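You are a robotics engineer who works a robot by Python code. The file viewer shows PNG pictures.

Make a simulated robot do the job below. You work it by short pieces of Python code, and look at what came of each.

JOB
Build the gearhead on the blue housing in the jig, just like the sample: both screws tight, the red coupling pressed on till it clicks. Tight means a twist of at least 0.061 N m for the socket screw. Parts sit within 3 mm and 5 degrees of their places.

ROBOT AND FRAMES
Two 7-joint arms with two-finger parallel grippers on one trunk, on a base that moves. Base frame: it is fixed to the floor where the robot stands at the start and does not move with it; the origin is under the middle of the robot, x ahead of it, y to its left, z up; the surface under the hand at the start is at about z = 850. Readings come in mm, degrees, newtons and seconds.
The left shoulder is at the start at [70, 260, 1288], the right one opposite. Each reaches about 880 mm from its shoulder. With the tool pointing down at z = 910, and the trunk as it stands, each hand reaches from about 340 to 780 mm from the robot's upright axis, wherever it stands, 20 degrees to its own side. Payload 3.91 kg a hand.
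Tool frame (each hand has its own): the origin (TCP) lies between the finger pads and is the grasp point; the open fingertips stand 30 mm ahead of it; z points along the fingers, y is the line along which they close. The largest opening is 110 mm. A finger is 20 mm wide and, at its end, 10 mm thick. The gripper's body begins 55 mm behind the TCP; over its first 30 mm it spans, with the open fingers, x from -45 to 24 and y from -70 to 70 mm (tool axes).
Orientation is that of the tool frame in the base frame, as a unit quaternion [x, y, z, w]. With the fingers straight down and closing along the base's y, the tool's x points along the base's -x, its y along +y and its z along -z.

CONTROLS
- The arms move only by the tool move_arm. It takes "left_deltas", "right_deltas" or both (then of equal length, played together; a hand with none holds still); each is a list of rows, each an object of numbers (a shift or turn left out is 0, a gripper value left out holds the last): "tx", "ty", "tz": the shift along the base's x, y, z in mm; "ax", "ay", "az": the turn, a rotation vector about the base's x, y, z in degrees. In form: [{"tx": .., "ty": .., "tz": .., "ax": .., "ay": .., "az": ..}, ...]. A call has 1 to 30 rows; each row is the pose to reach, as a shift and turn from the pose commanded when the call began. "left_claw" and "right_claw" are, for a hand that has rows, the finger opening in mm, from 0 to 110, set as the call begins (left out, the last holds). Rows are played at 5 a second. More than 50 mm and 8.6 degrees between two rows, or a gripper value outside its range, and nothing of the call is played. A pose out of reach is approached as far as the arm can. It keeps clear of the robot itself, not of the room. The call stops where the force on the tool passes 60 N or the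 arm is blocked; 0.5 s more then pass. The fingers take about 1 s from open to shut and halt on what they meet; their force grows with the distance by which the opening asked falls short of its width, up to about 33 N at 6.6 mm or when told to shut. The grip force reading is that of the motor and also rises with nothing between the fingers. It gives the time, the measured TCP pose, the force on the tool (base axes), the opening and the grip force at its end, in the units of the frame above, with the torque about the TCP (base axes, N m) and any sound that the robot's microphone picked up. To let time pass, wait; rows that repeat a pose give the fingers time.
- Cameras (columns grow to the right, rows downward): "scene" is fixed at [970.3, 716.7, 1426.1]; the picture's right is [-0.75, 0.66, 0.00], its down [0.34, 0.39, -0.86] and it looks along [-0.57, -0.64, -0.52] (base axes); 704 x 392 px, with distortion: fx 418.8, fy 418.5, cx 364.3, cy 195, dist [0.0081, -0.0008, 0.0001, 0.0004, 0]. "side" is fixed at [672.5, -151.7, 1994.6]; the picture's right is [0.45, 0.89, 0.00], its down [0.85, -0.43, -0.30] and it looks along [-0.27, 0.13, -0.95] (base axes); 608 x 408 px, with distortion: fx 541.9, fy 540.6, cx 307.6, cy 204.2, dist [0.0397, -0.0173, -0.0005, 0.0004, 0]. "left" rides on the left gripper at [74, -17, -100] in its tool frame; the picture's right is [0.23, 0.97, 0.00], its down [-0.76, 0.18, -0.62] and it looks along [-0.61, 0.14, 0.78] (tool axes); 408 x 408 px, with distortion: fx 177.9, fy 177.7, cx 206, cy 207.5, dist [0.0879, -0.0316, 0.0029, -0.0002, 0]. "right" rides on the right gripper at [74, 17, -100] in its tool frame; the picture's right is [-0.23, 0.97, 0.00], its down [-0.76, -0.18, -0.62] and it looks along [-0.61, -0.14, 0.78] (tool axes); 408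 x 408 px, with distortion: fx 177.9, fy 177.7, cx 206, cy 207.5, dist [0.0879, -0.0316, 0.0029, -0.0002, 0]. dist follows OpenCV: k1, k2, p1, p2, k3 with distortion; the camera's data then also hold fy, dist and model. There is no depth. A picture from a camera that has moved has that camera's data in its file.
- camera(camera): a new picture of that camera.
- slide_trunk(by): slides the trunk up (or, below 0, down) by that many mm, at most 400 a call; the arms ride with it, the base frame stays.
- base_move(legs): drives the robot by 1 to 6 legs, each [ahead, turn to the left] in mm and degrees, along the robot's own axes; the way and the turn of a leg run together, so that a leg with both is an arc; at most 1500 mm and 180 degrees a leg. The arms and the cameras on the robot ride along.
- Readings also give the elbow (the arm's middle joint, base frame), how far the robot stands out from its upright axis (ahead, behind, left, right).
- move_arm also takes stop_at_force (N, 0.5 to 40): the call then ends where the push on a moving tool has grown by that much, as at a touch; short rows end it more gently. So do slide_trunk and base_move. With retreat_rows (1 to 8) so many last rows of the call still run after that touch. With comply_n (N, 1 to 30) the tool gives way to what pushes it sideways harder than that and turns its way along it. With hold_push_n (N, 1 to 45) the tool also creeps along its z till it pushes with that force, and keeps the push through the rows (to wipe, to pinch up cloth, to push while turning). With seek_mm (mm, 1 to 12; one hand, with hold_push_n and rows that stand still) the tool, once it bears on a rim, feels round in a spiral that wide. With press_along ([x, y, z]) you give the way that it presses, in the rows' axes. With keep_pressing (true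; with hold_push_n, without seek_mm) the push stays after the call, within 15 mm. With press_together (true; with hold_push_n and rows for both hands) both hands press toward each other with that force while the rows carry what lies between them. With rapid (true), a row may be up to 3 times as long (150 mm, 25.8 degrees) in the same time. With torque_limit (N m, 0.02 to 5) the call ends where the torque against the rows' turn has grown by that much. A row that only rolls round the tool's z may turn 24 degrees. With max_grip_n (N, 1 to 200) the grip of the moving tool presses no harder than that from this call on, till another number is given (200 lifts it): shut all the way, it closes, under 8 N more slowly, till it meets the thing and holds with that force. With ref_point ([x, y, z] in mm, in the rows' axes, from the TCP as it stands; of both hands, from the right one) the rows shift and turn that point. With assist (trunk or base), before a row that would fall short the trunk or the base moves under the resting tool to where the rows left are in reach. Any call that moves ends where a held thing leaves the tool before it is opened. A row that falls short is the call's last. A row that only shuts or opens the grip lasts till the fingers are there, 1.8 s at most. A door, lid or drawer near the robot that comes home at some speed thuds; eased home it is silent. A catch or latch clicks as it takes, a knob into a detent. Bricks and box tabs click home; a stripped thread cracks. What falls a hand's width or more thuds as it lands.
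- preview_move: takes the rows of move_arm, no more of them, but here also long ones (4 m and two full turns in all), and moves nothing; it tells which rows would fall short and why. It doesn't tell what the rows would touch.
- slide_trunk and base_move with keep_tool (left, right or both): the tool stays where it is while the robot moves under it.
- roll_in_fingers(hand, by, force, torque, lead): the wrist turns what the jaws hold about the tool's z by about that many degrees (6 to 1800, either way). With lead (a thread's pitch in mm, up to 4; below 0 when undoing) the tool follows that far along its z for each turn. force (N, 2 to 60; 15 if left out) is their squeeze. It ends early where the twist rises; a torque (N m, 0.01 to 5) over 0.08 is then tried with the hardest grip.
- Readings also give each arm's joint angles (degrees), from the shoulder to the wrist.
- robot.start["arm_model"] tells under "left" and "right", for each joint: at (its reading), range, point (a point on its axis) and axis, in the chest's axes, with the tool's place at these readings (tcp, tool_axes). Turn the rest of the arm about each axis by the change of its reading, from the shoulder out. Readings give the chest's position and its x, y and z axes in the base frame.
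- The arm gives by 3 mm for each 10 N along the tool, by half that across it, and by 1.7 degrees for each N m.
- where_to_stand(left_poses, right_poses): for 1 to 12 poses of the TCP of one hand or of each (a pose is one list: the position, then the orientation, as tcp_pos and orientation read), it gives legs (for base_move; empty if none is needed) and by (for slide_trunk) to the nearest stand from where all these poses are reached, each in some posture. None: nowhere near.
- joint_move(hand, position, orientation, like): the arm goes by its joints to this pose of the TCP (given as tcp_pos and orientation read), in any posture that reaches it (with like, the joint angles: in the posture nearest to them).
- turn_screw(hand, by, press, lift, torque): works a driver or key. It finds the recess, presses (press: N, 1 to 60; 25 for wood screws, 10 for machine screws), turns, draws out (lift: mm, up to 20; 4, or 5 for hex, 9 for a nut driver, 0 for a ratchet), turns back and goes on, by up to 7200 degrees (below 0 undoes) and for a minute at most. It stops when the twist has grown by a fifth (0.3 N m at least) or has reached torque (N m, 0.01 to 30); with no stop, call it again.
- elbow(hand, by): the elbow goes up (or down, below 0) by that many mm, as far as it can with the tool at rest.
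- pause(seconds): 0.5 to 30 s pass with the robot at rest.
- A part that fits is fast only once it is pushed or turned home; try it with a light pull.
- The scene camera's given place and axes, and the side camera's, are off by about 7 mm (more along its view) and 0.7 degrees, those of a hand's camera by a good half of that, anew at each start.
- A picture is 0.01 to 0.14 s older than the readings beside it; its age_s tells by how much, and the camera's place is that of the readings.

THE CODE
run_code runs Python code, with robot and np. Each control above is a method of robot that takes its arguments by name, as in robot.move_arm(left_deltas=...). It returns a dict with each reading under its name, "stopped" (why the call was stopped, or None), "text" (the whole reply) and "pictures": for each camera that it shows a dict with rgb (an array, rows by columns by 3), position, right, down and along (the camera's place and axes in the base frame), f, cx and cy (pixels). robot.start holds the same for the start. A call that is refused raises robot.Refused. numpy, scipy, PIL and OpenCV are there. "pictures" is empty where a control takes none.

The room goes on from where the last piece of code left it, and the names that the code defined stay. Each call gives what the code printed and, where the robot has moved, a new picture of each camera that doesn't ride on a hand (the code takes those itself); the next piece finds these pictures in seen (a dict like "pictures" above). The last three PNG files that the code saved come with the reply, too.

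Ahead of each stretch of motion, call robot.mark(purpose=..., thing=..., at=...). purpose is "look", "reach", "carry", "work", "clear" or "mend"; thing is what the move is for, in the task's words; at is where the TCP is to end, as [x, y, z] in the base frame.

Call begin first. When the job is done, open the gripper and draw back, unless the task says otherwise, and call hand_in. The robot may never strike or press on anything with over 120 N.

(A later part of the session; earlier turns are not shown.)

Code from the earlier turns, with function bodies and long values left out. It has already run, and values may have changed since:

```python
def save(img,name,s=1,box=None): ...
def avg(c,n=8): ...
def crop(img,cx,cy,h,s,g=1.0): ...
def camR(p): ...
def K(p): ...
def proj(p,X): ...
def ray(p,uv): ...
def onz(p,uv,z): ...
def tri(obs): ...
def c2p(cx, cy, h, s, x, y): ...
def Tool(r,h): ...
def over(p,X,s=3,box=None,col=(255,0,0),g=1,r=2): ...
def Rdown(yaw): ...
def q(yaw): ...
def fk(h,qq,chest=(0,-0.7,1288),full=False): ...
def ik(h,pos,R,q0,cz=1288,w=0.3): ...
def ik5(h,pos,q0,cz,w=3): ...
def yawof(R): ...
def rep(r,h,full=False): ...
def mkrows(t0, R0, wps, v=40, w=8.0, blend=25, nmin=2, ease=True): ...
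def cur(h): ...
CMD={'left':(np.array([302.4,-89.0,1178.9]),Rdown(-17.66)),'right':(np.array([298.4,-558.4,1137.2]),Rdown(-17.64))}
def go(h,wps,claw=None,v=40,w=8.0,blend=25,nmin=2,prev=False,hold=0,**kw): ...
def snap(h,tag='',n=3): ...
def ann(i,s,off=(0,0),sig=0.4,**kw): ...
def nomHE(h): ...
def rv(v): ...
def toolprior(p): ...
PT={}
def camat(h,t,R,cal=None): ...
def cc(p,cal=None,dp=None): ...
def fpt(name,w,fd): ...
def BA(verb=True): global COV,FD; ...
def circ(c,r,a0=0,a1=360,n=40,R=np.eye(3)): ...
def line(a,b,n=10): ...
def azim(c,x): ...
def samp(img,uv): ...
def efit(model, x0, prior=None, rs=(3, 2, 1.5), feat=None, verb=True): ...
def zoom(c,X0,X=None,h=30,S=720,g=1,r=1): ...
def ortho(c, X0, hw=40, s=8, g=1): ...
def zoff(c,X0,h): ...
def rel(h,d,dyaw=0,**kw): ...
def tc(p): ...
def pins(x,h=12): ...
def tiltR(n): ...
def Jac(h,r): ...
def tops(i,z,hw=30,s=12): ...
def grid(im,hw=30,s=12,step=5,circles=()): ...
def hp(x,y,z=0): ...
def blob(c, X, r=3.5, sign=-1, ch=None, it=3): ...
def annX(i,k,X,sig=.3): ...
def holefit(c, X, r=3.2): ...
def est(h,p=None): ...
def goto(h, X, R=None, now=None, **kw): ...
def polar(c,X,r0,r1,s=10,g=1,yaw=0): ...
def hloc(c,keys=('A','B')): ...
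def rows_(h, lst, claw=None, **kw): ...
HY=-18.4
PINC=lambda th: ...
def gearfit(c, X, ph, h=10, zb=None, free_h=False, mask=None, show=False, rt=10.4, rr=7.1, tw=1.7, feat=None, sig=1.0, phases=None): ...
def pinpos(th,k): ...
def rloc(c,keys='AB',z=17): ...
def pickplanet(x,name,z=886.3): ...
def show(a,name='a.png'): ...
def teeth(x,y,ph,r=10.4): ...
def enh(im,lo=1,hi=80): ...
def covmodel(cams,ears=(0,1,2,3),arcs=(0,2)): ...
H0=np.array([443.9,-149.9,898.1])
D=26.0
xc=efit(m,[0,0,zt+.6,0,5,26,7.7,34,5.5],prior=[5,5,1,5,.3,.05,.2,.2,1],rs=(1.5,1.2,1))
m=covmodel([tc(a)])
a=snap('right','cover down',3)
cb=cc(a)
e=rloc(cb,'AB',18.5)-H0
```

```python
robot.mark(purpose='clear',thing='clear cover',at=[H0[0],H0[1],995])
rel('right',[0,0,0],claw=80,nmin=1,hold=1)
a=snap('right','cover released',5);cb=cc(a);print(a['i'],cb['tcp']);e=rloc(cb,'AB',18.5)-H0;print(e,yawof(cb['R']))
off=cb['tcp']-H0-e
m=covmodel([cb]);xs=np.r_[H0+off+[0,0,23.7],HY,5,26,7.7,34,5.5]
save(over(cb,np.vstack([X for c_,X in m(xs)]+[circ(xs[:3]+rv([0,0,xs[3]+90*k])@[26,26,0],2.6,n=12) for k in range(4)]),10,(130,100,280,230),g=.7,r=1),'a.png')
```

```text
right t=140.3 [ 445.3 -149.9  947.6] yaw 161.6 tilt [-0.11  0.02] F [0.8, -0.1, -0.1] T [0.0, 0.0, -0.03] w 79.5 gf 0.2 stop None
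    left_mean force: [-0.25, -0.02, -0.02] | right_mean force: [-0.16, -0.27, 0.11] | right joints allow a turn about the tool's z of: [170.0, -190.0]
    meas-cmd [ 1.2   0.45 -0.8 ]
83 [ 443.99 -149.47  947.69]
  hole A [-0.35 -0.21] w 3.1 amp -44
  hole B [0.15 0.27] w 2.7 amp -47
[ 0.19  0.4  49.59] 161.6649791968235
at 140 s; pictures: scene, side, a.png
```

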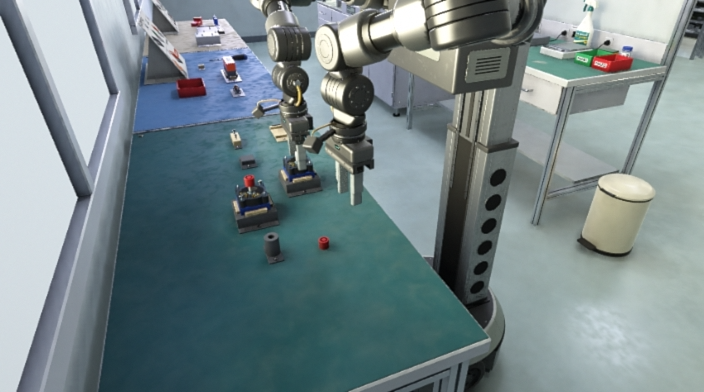

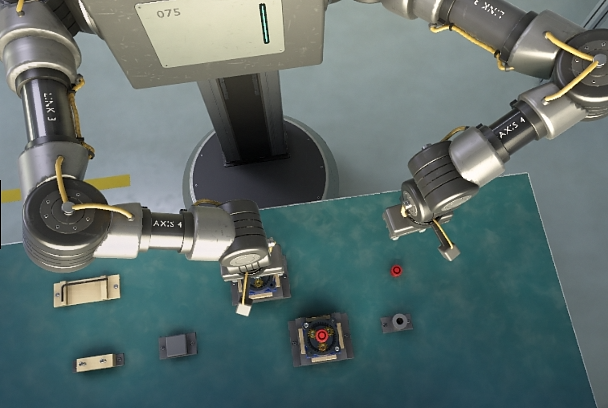

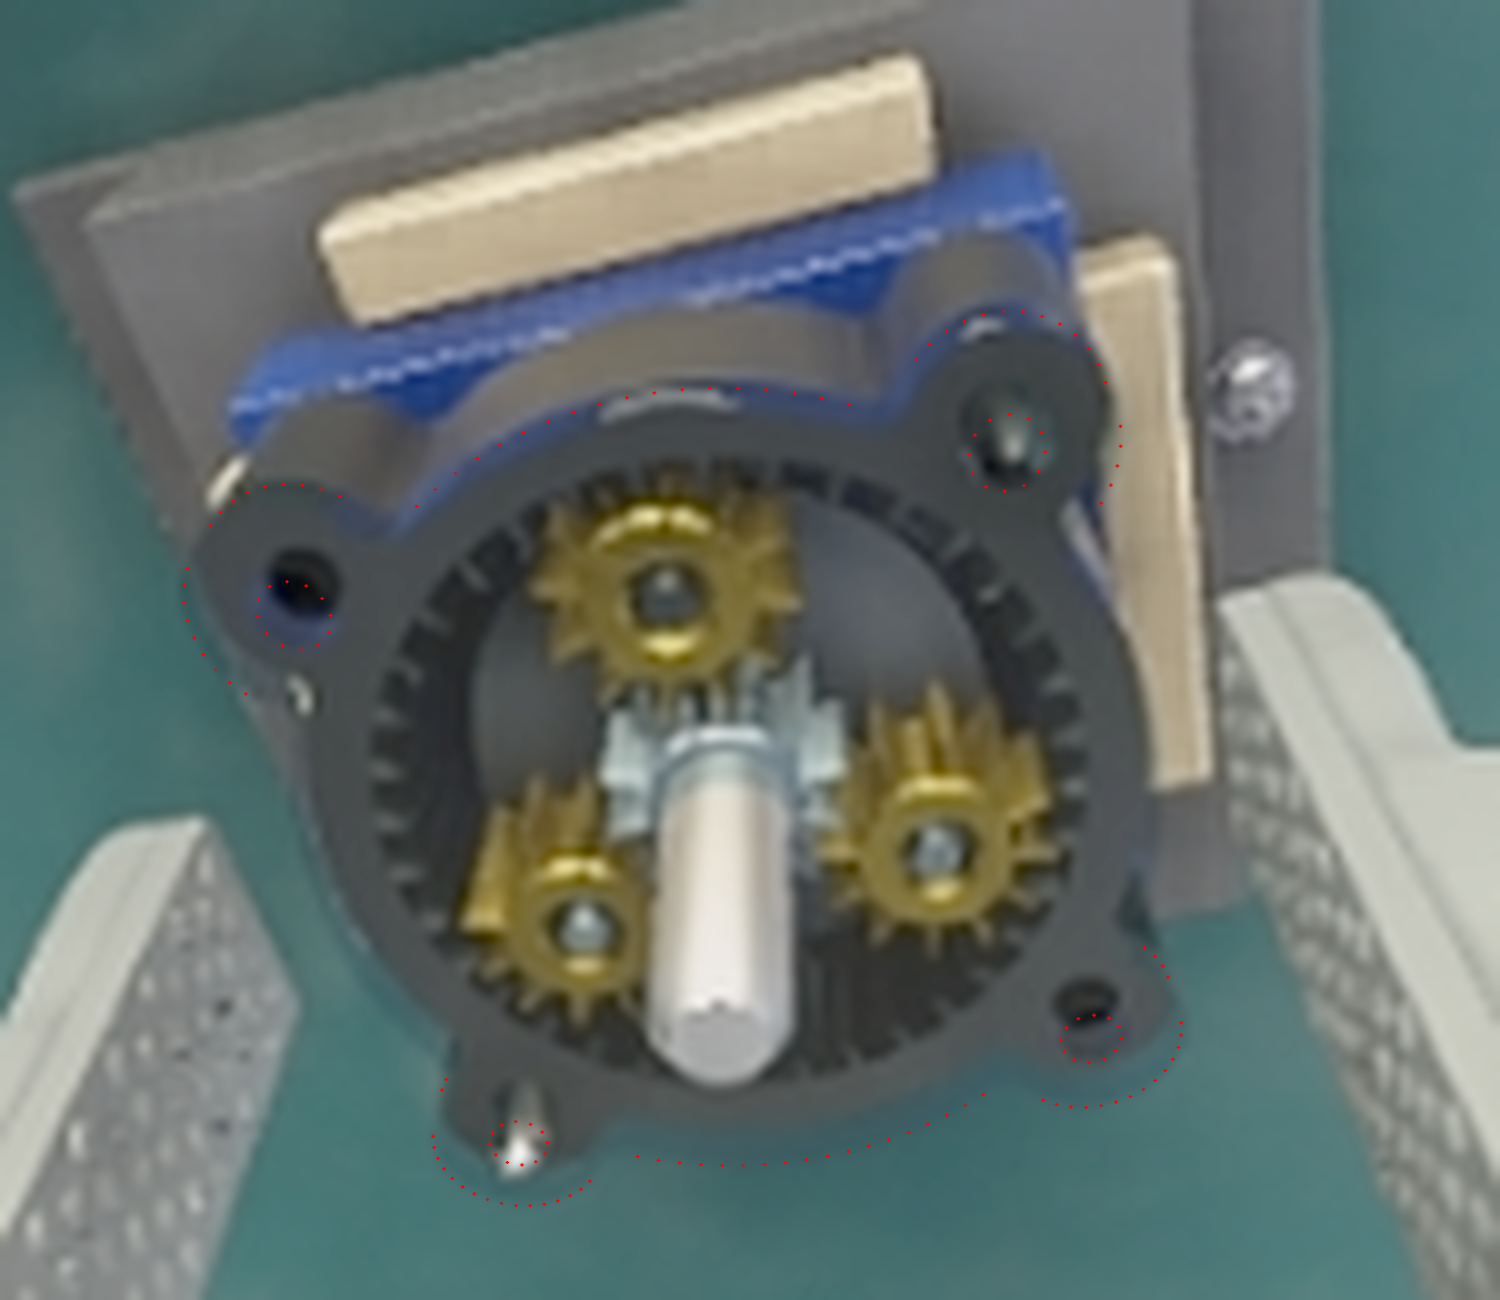

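```python
rel('right',[0,0,48],v=25)
b=snap('right','cover placed');print(b['i']);rloc(cc(b),'AB',18.5)
robot.mark(purpose='reach',thing='first socket screw',at=[457.7,-492.2,914])
go('right',[([450,-300,990],None),([457.7,-492.2,965],Rdown(150)),([457.7,-492.2,927],None)],claw=22,v=40,hold=2)
a=snap('right','screw pre',5);cb=cc(a);print(a['i'],cb['tcp'])
def screwpts(X,R=np.eye(3),L=30): 
    X=np.array(X,float);n=R[:,2]
    return np.vstack([circ(X,4.25,n=24,R=R),circ(X-5*n,4.25,n=24,R=R),circ(X-(5+L)*n,2.5,n=12,R=R)])
save(np.hstack([zoom(cb,PT['scL']-[0,0,8],X_,h=25,S=800,g=.8) for X_ in (None,screwpts(PT['scL'],L=13))]),'a.png')
save(over(cb,[PT[k] for k in('wnr','wfl','wnl','wfr','scL','scR')],8,(110,90,310,220)),'b.png')
```

```text
right t=141.5 [ 444.5 -148.6  994.6] yaw 161.6 tilt [ 0. -0.] F [0.2, -0.2, -0.1] T [0.03, -0.01, 0.0] w 79.5 gf 0.1 stop None
    right joints allow a turn about the tool's z of: [160.0, -190.0]
    meas-cmd [ 0.4   1.75 -1.8 ]
84
  hole A [-0.55  0.55] w 2.8 amp -50
  hole B [-0.11  0.76] w 2.7 amp -51
right t=144.2 [ 460.2 -493.8  924.9] yaw 149.7 tilt [ 0.11 -0.03] F [-0.1, 0.5, 0.1] T [-0.01, -0.03, -0.04] w 21.7 gf 0.1 stop None
    left_mean force: [-0.26, -0.28, -0.4] | right_mean force: [0.23, -0.18, -0.81] | right joints allow a turn about the tool's z of: [210.0, -150.0]
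    meas-cmd [ 2.5 -1.6 -2.1]
85 [ 459.01 -492.56  924.69]
at 144 s; pictures: scene, side, a.png, b.png
```

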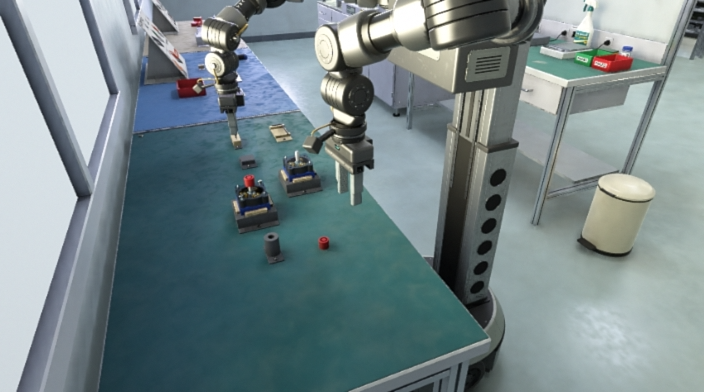

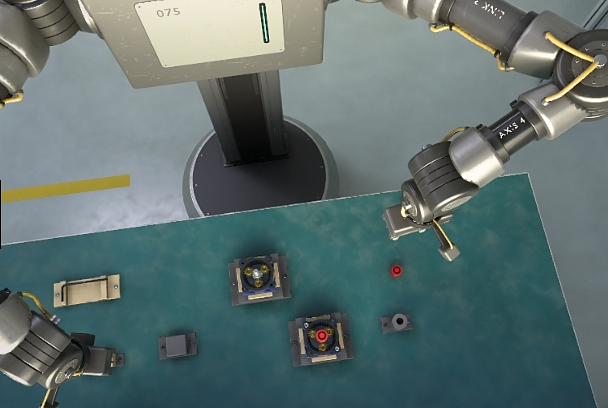

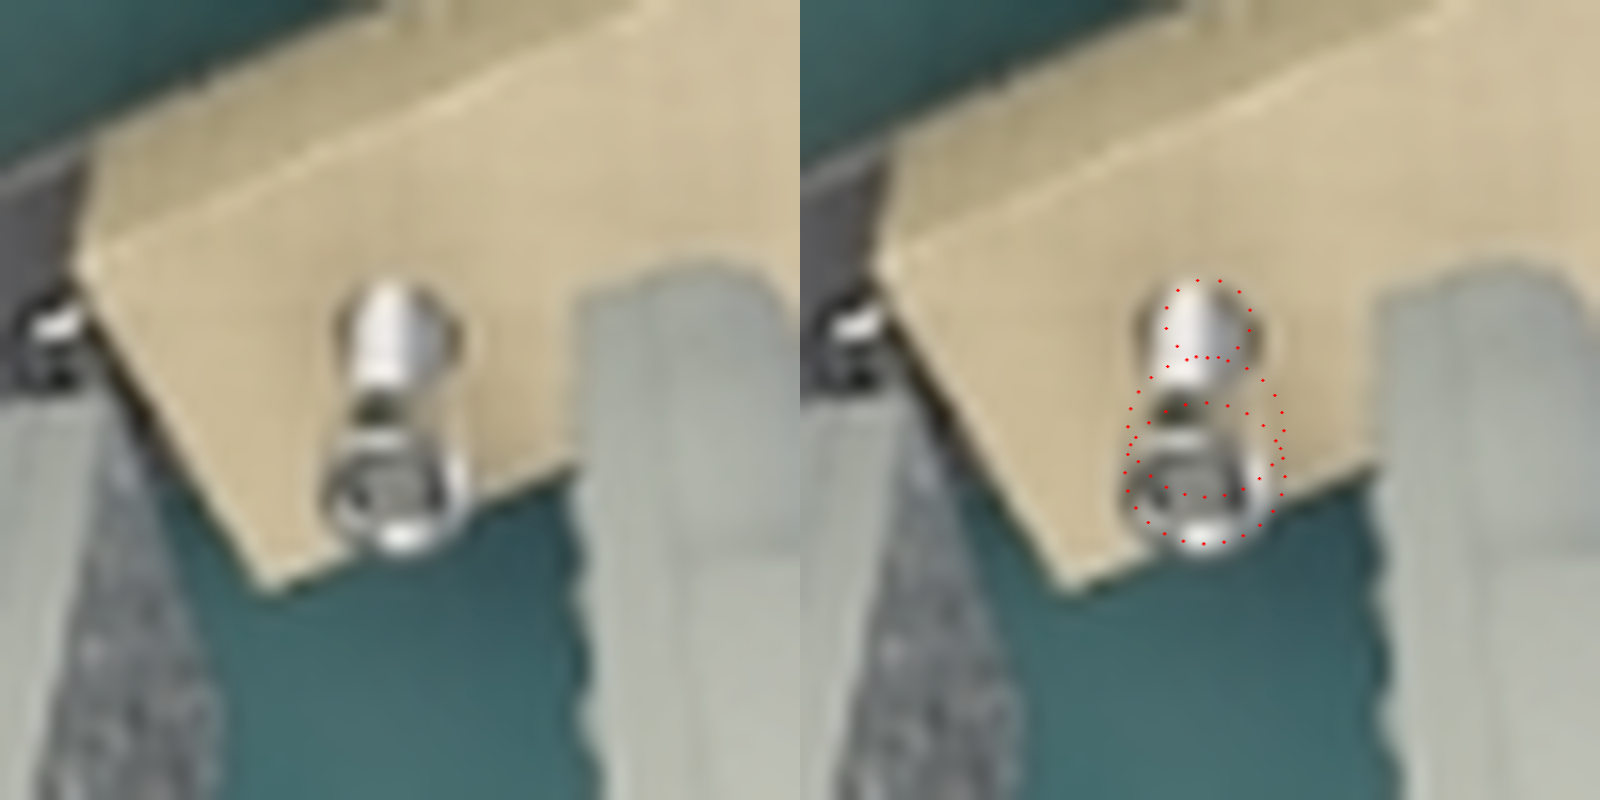

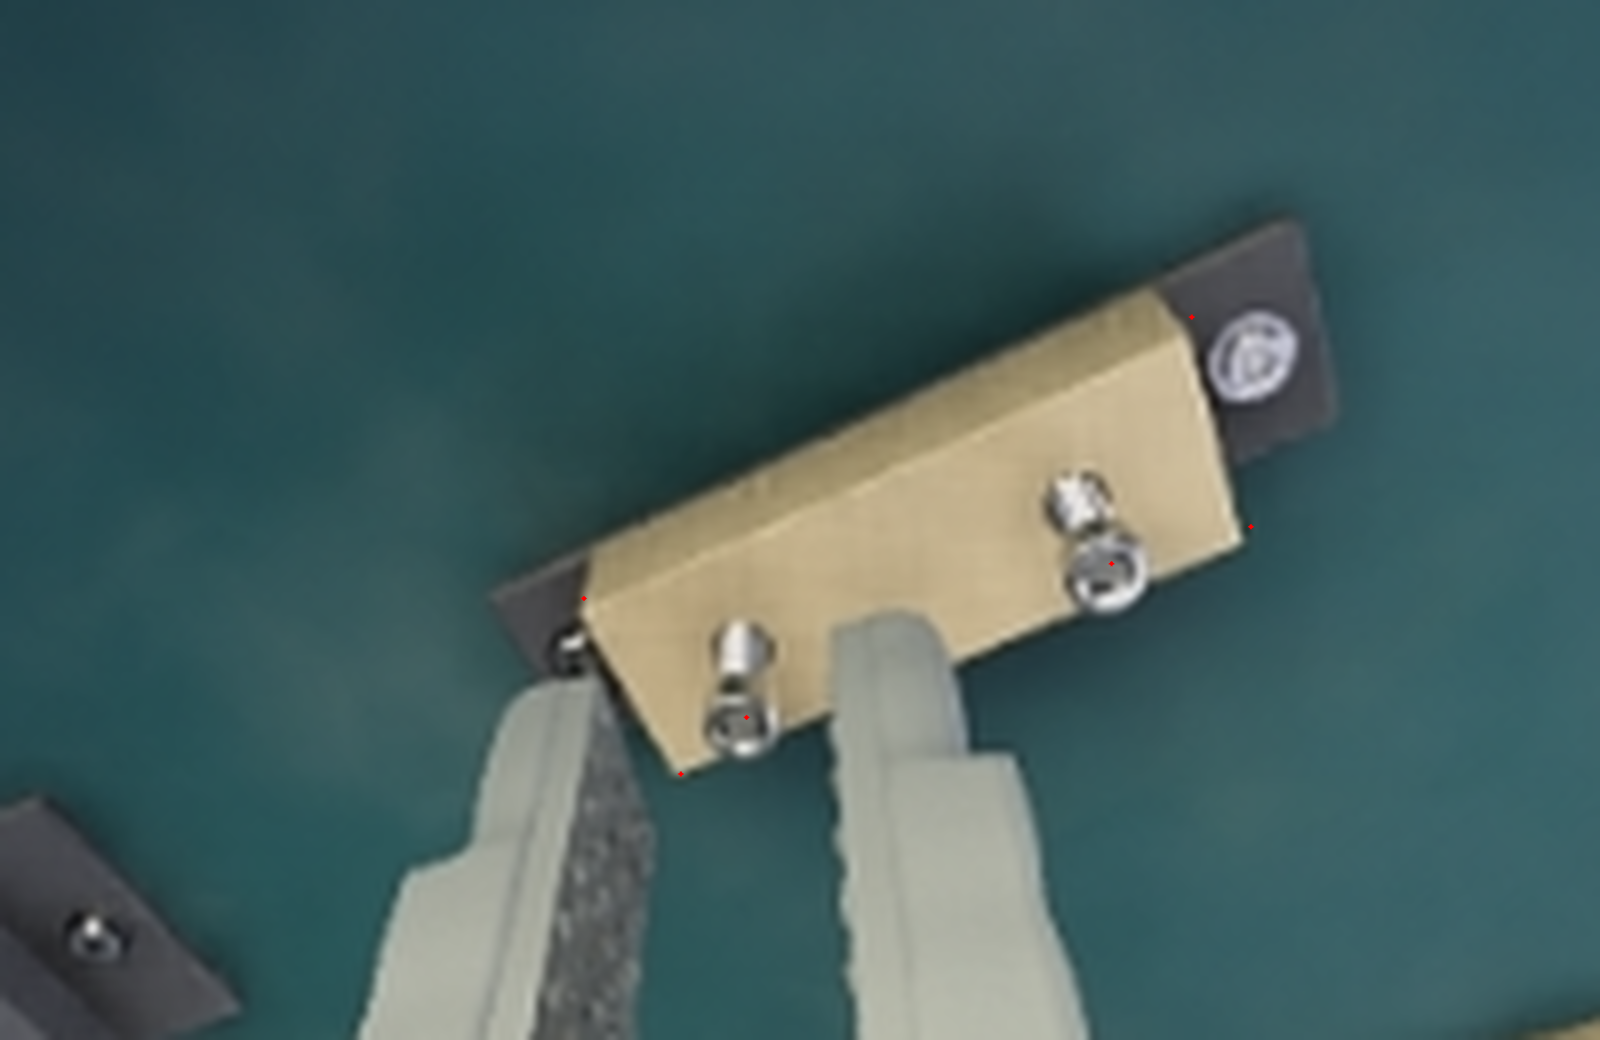

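```python
ann(85,8,(110,90),.3,scL=(741,722),scR=(1107,572),wfl=(582,612),wnl=(678,775),wnr=(1243,540),wfr=(1185,333),bnr=(243,1009,.5),bfr=(40,798,.5),f_pp=(832,629,.4),f_pm=(597,680,.4),f_mm=(656,833,.6))
ann(83,10,(130,100),.35,f_pp=(1217,603),f_pm=(205,819),f_mm=(303,1003,.5))
for i in (39,55,73,79,80,83,84):
    for k,X0 in(('rA',hp(-D,-D,18.7)),('rB',hp(D,D,18.7))):
        X,w_,A_=blob(cc(i),X0);annX(i,k,X,.3)
BA(['cov','scR','scL','wnr','wfl','wnl','wfr','bfr','hB','rA','rB'])
print(cc(85)['tcp'])
hl=onz(cc(85),np.array([(743,652),(1078,503)])/8+[110,90]-.44,np.mean([PT[k][2] for k in('wnr','wfl','wnl','wfr')]));print(hl)
```

```text
res 3 bfl [-0.92 -0.11]
cost 149.7987464287075 dof 279 FD [-0.29  0.9   0.02]
left [ 4.2   0.87 -7.43  0.21 -0.42 -0.42] [0.57 0.31 0.61 0.14 0.08 0.08]
right [-1.93  2.31  2.94  0.24 -0.26 -0.16] [0.44 0.29 0.51 0.11 0.09 0.07]
scene [-6.35  1.09 -6.7   0.28  0.28  0.09] [2.63 2.08 3.22 0.18 0.15 0.16]
side [ 1.89  0.81  1.46 -0.75  0.    0.06] [4.45 2.75 1.58 0.22 0.15 0.06]
bfr [ 500.73 -398.76  853.52] [0.37 0.37 0.93]
cov [ 491.83 -356.4   870.04] [0.41 0.41 0.98]
hB [ 477.22 -133.97  898.61] [0.34 0.28 0.92]
rA [ 411.38 -166.55  917.5 ] [1.25 0.3  2.  ]
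rB [ 477.38 -133.78  918.09] [0.45 0.61 1.86]
scL [ 457.75 -492.04  888.6 ] [0.38 0.38 0.94]
scR [ 445.2  -529.98  889.02] [0.43 0.36 0.98]
wfl [ 473.76 -482.08  872.08] [0.38 0.46 1.16]
wfr [ 452.22 -547.82  871.99] [0.44 0.38 1.17]
wnl [ 450.49 -473.7   870.6 ] [0.41 0.44 1.08]
wnr [ 428.62 -540.66  870.31] [0.48 0.38 1.08]
[ 459.11 -493.07  924.75]
[[ 457.3  -491.57  871.25]
 [ 445.02 -530.06  871.25]]
at 144 s; pictures: none, as the robot has not moved
```

```python
go('right',[([457.3,-491.8,915.3],None)],claw=17,v=4,hold=1)
a=snap('right','screw pre2',5);cb=cc(a);print(a['i'],cb['tcp'])
def shows(a,zt,name='a.png'):
    save(np.hstack([grid(ortho(tc(a),[0,0,zt],16,25,.8),16,25,2,[(0,0,4.25)]),grid(ortho(tc(a),[0,0,zt-17.5],16,25,.8),16,25,2,[(0,0,2.5),(0,0,4)])]),name)
shows(a,888.8-cb['tcp'][2])
```

```text
right t=145.5 [ 457.3 -492.1  913.9] yaw 149.7 tilt [ 0.11 -0.03] F [0.0, 0.9, -0.3] T [-0.03, 0.03, 0.0] w 16.0 gf 0.0 stop None
    right joints allow a turn about the tool's z of: [210.0, -150.0]
    meas-cmd [ 0.  -0.3 -1.4]
86 [ 456.43 -491.82  914.13]
at 145 s; pictures: scene, side, a.png
```

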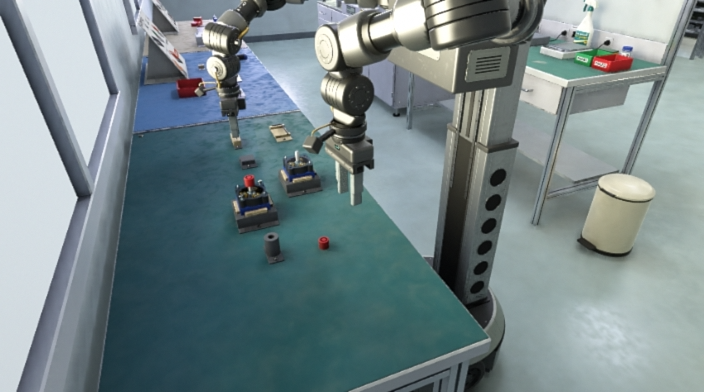

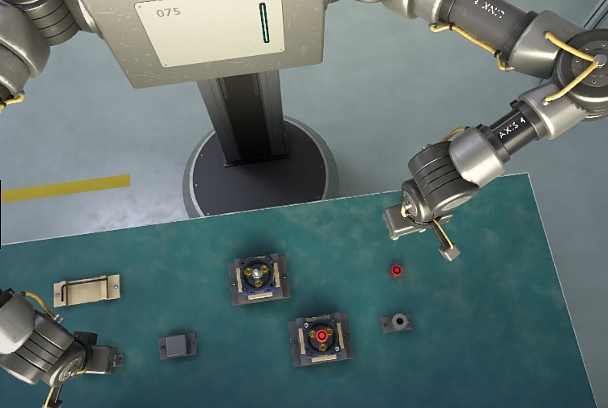

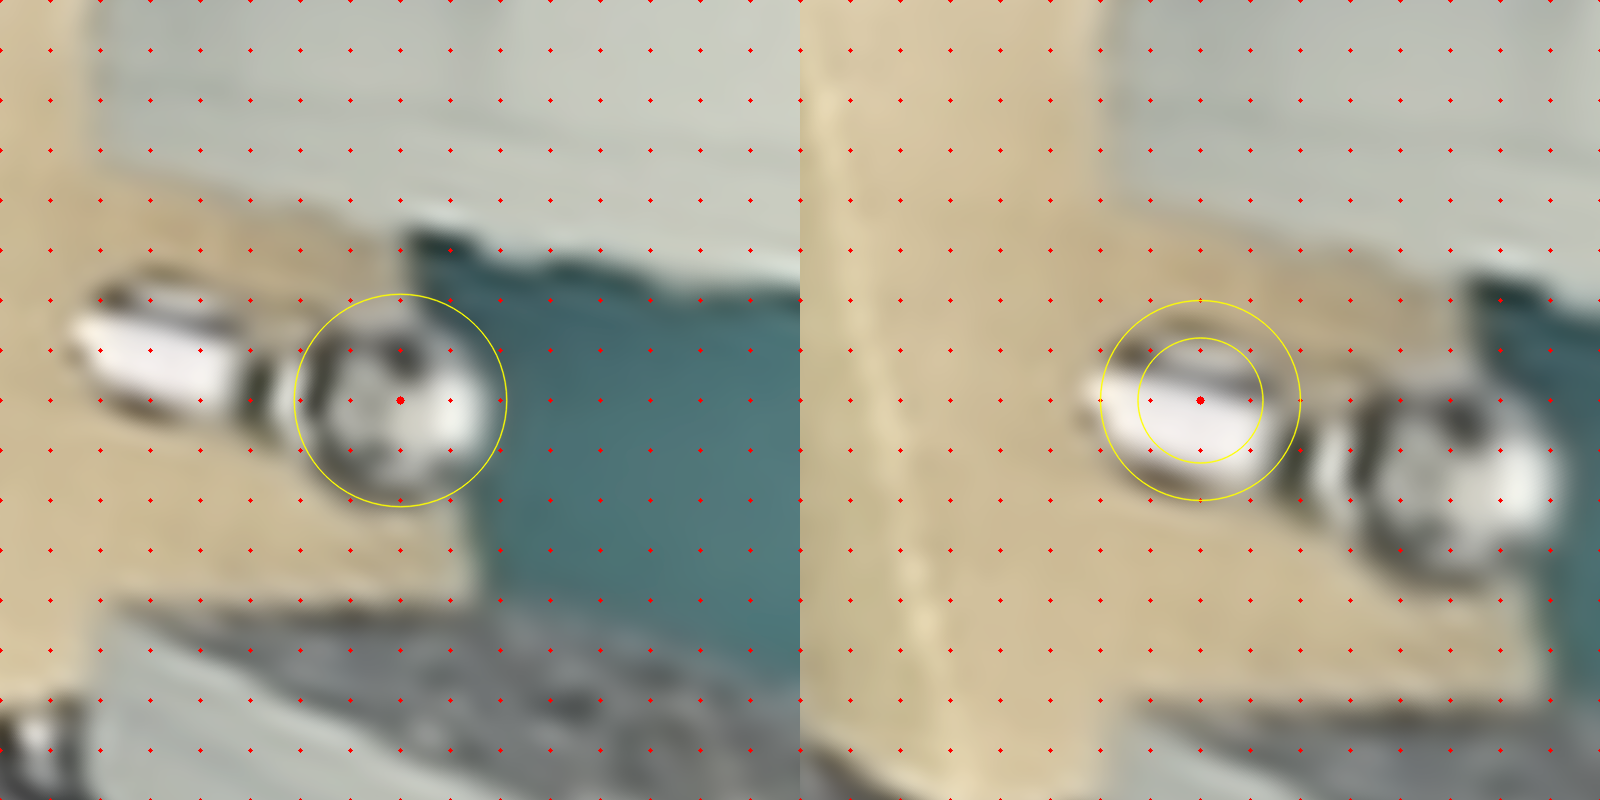

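```python
rel('right',[0,0,0],claw=0,nmin=1,hold=3,max_grip_n=25)
a=snap('right','screw grip',5);cb=cc(a);print(a['i'],cb['tcp'])
zt=888.8-(cb['tcp'][2]+914.1)/2
shows(a,zt)
```

```text
right t=147.0 [ 456.1 -492.8  914.8] yaw 149.7 tilt [ 0.08 -0.14] F [-0.5, -0.3, -0.6] T [-0.01, 0.03, 0.0] w 6.9 gf 27.3 stop None
    left_mean force: [0.02, -0.1, 0.02] | right_mean force: [0.16, -0.03, 0.35] | right joints allow a turn about the tool's z of: [210.0, -150.0]
    meas-cmd [-1.2 -1.  -0.5]
87 [ 456.33 -492.12  914.93]
at 147 s; pictures: scene, side, a.png
```

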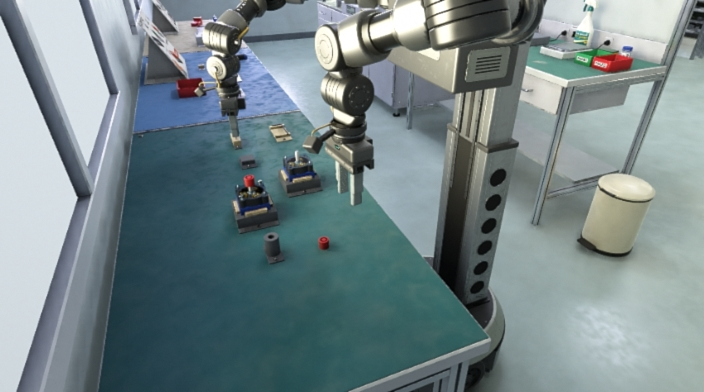

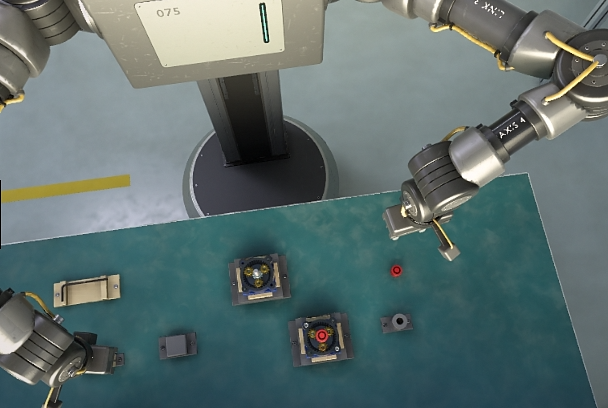

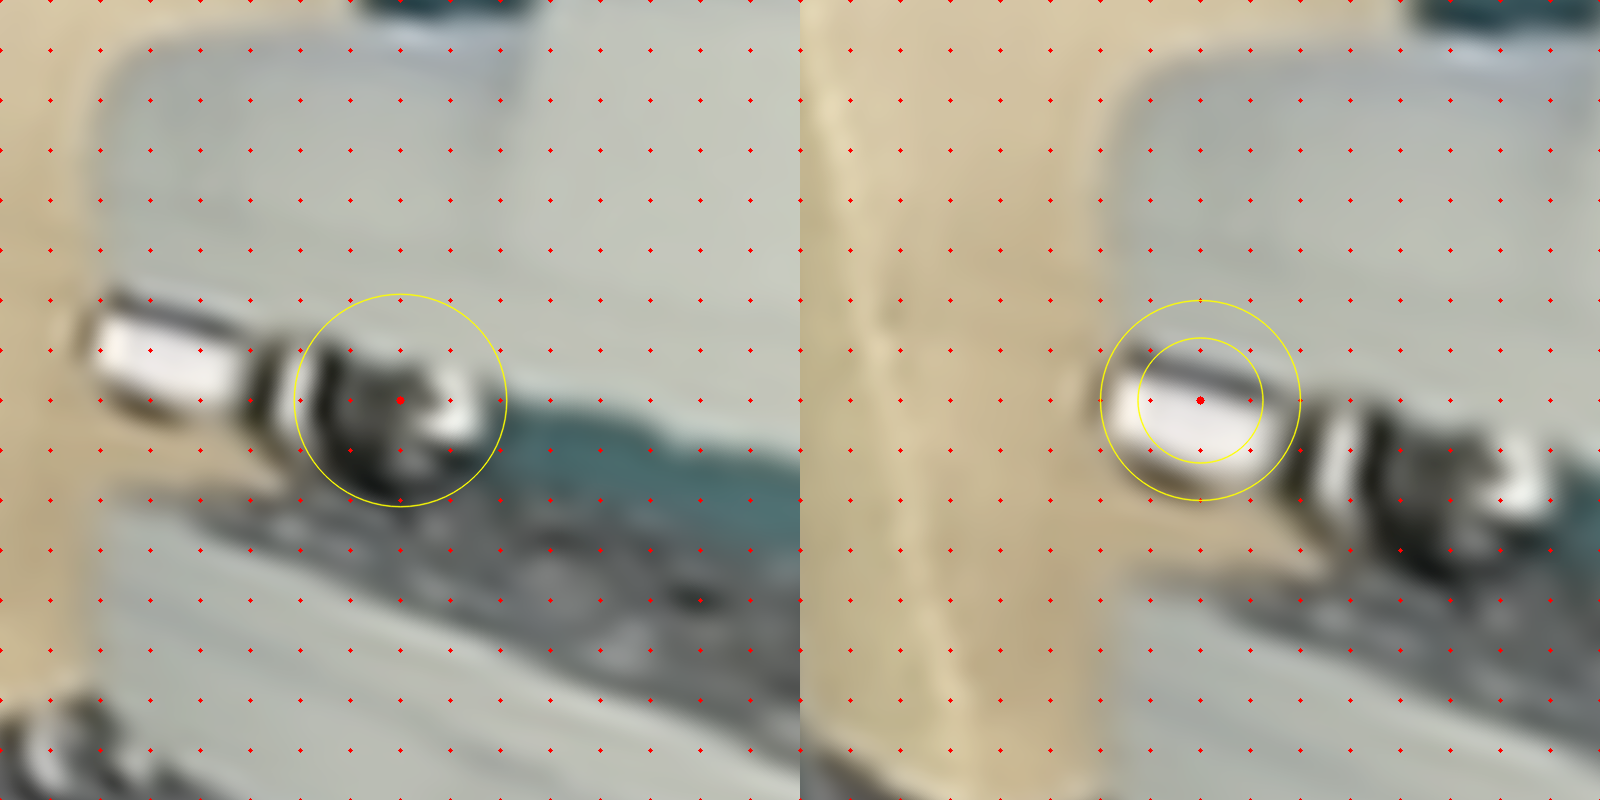

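```python
SB=hp(D,D,24);SA=hp(-D,-D,24);print(SA,SB)
robot.mark(purpose='carry',thing='first socket screw',at=[SA[0],SA[1],959])
t0,R0=CMD['right']
r=rows_('right',[(0,0,z) for z in (1,3,5.5,8,10.5,13,15.5,18,21,25)],comply_n=2)
a=snap('right','screw out',5);s=snap('scene','screw out');cb=cc(a);print(a['i'],cb['tcp'])
def shows2(a,X,name='a.png',R=np.eye(3)):
    save(np.hstack([zoom(tc(a),[0,0,zt-17],X_,h=25,S=800,g=.8) for X_ in (None,screwpts(X,R))]),name)
shows2(a,[-.7,-.2,zt])
```

```text
[ 411.02 -166.36  922.1 ] [ 476.78 -133.44  922.1 ]
right t=149.6 [ 457.4 -492.6  937.7] yaw 149.9 tilt [ 0.11 -0.03] F [0.9, -0.5, 0.2] T [-0.05, 0.04, 0.0] w 6.9 gf 27.6 stop None
    right joints allow a turn about the tool's z of: [210.0, -150.0]
    meas-cmd [0. 0. 0.]
88 [ 456.54 -492.46  938.1 ]
at 150 s; pictures: scene, side, a.png
```

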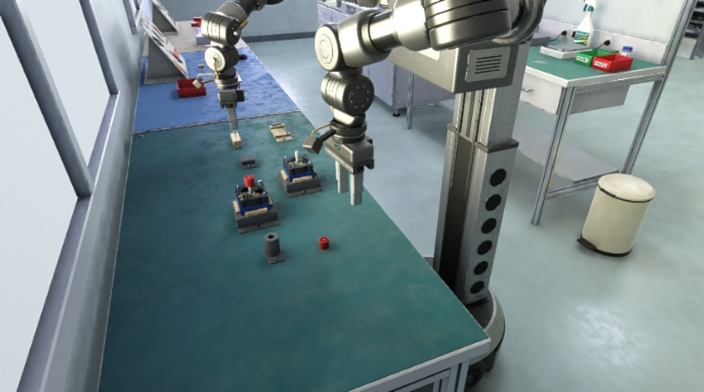

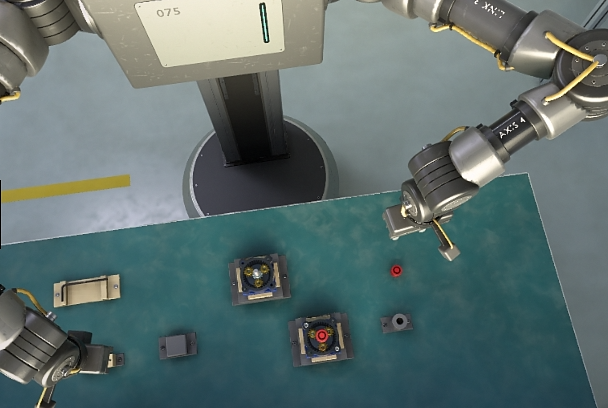

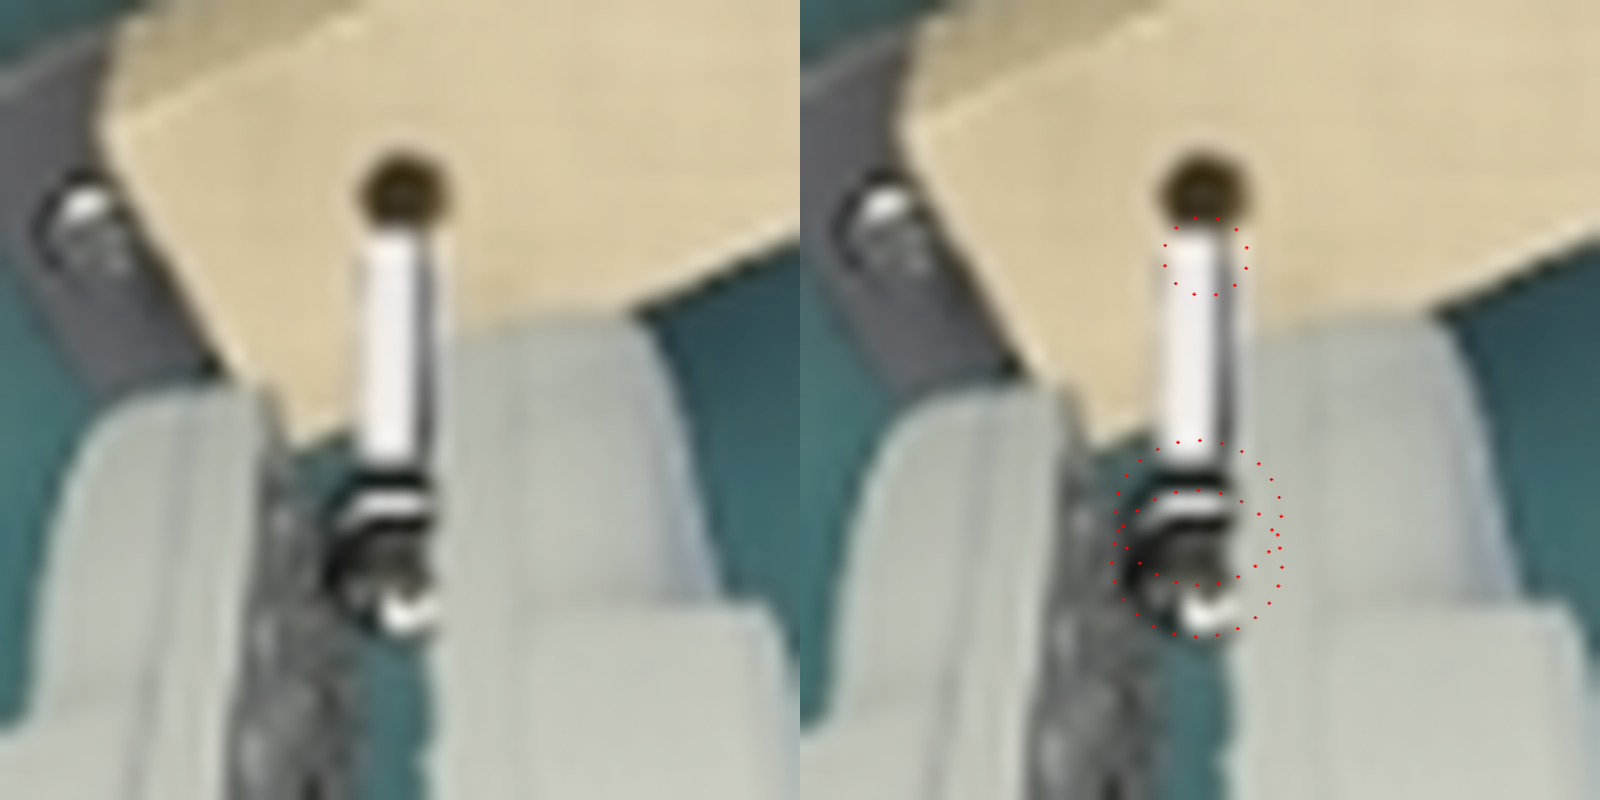

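```python
CMD['right']=(np.array([457.0,-492.0,939.8]),Rdown(149.9));t,R=CMD['right']
H0=np.array([444.35,-150.15,898.1]);HY=-18.5;SB=hp(D,D,24);SA=hp(-D,-D,24);HC=[(*(hp(x_,y_)-H0)[:2],2.5) for x_ in(-D,D) for y_ in(-D,D)]
tg=SA-rv([0,0,150])@[-.7,-.2,0]
go('right',[(t+[0,0,35],None),([tg[0],tg[1]-40,1010],None),([tg[0],tg[1],1010],None),([tg[0],tg[1],996],None)],v=35,blend=12)
rel('right',[0,0,-7],v=3)
a=snap('right','screw over',5);s=snap('scene','screw over');cb=cc(a);print(a['i'],cb['tcp'],tg);print(rloc(cb,'B',19.5)-tg)
def shows3(a,S,name='a.png'):
    c=cc(a);save(np.hstack([zoom(c,S+[0,0,10],X_,h=25,S=800,g=.6) for X_ in (None,np.vstack([circ(S,2.75,n=16),circ(S-[0,0,5],2.75,n=16)]))]),name)
shows3(a,SA);shows2(a,[-.7,-.2,zt],'b.png')
save(zoom(cc(s),SA+[0,0,10],[cb['tcp']-[0,0,z] for z in (30,40,50,60)],h=20,S=800,g=.7),'c.png')
```

```text
right t=152.7 [ 412.  -166.7  993.7] yaw 149.7 tilt [ 0.08 -0.14] F [0.4, 0.4, -0.3] T [0.04, -0.01, 0.01] w 6.9 gf 27.8 stop None
    right joints allow a turn about the tool's z of: [150.0, -210.0]
    meas-cmd [ 1.26 -0.32 -2.3 ]
right t=153.8 [ 410.7 -166.8  987.9] yaw 149.9 tilt [-0.03 -0.11] F [-0.4, 0.4, 0.1] T [0.01, -0.04, 0.01] w 6.9 gf 27.4 stop None
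    right joints allow a turn about the tool's z of: [150.0, -210.0]
    meas-cmd [-0.04 -0.42 -1.1 ]
90 [ 410.27 -166.41  987.11] [ 410.74 -166.38  922.1 ]
  hole B [-0.32 -0.44] w 2.7 amp -42
[-0.15  0.4  65.01]
at 154 s; pictures: scene, side, a.png, b.png, c.png
```

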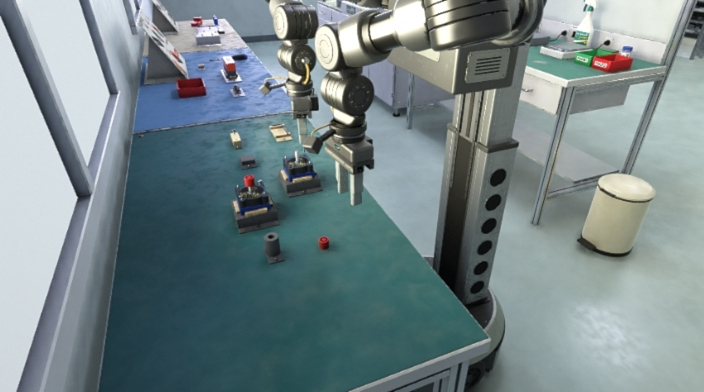

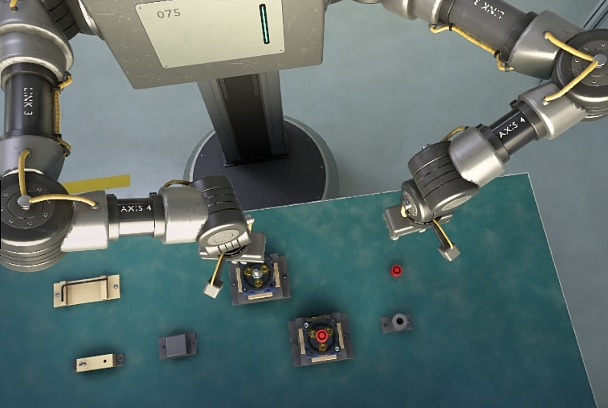

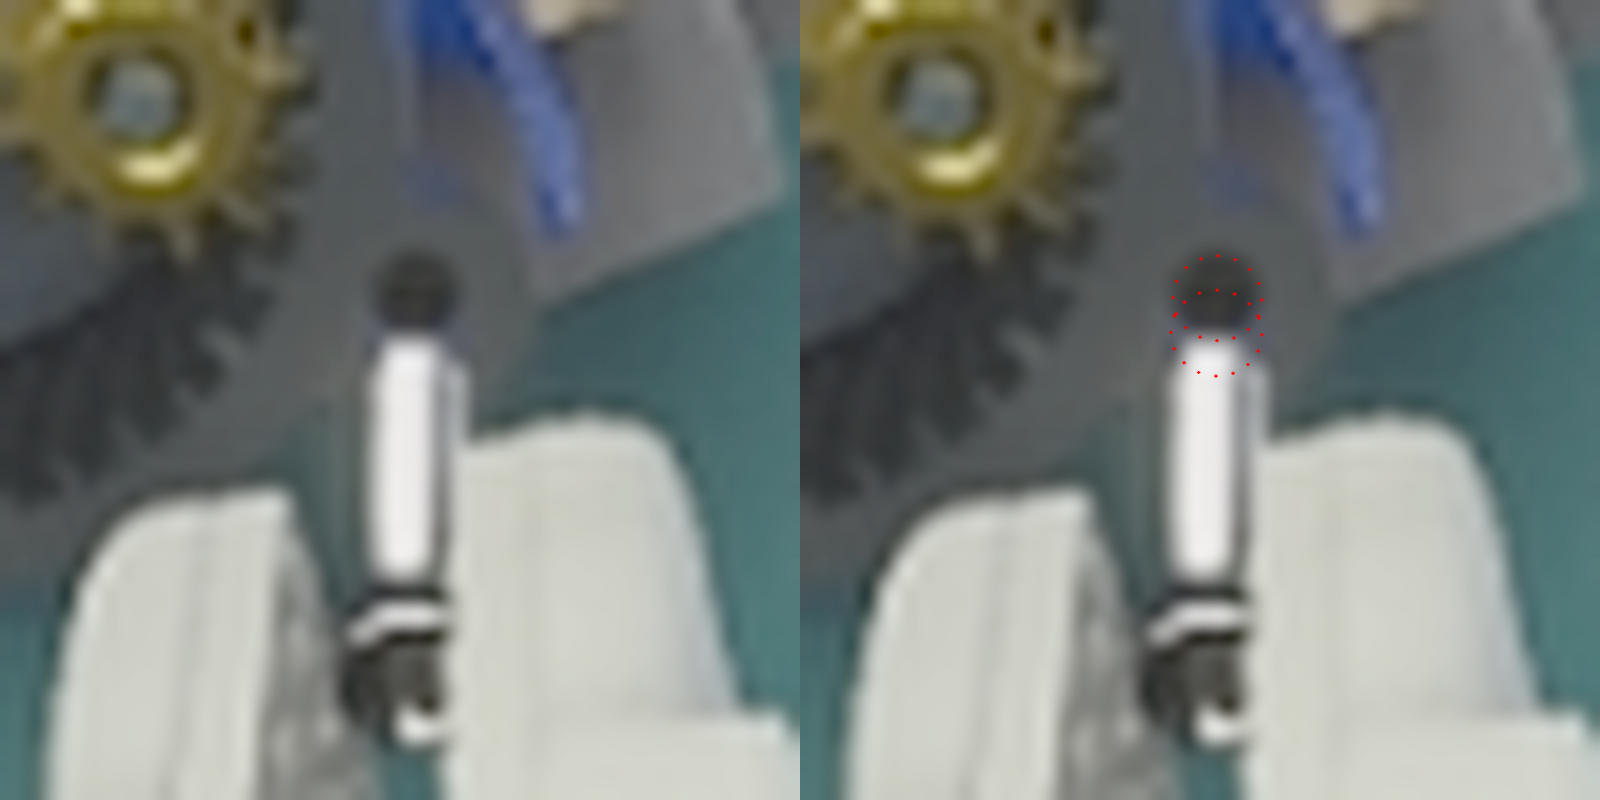

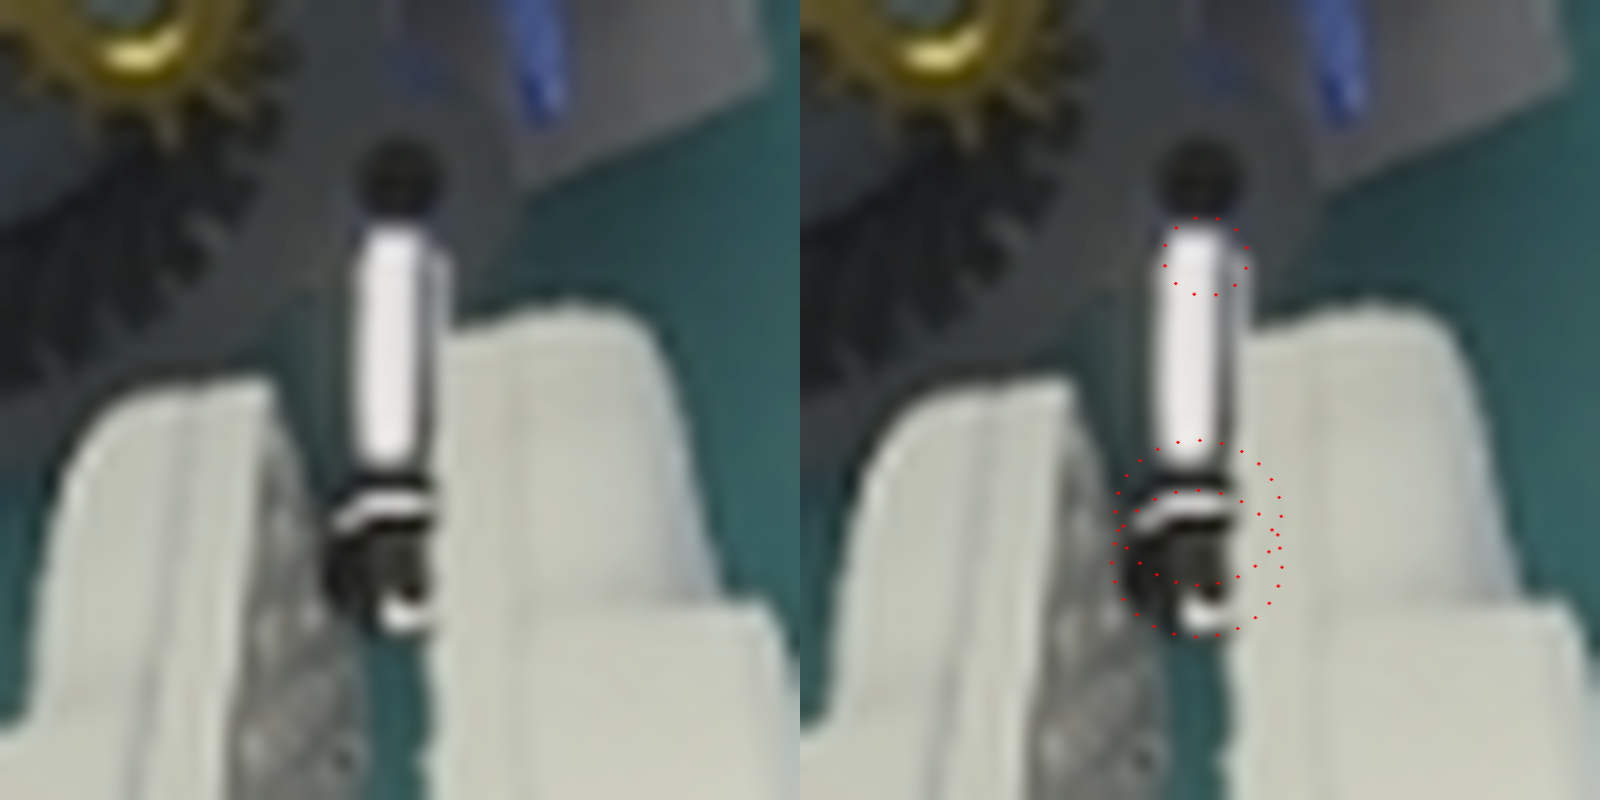

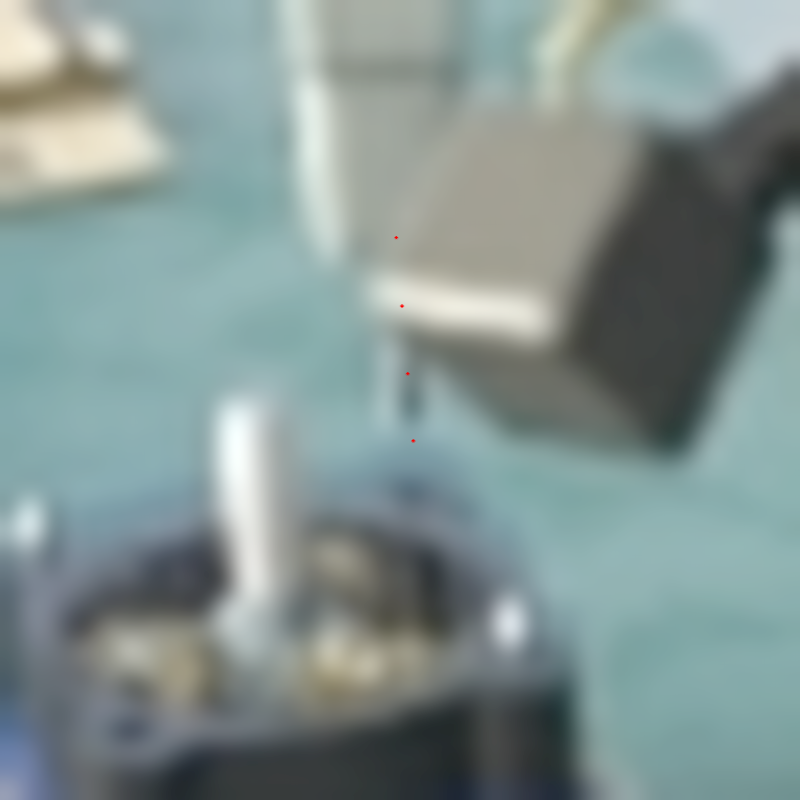

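```python
r=rows_('right',[(0,0,-z) for z in (1,2,3,4,5,6,7,8,9,10,11,12,14,16,18,20,22,24,26,27,28,29,30,31,32,33,34)],stop_at_force=3)
a=snap('right','screw in',5);cb=cc(a);print(a['i'],cb['tcp'],tg);print(rloc(cb,'B',19.5)-tg)
shows3(a,SA);shows2(a,[-.7,-.2,zt],'b.png')
```

```text
right t=159.7 [ 410.5 -167.2  954.7] yaw 149.9 tilt [ 0.08 -0.14] F [0.7, -1.1, -0.3] T [-0.01, -0.04, 0.03] w 6.9 gf 27.9 stop stopped in row 27 (right hand): the force on the tool changed by as much as was asked; the commanded pose now lies on the row's line, as far along as the tool got
    right joints allow a turn about the tool's z of: [150.0, -200.0] | stopped in row 27 (right hand): the force on the tool changed by as much as was asked; the commanded pose now lies on the row's line, as far along as the tool got
    meas-cmd [-0.24 -0.82  0.  ]
92 [ 410.31 -166.79  955.1 ] [ 410.74 -166.38  922.1 ]
  hole B [-0.27 -1.09] w 2.7 amp -44
[-0.16  0.68 33.  ]
at 160 s; pictures: scene, side, a.png, b.png
```

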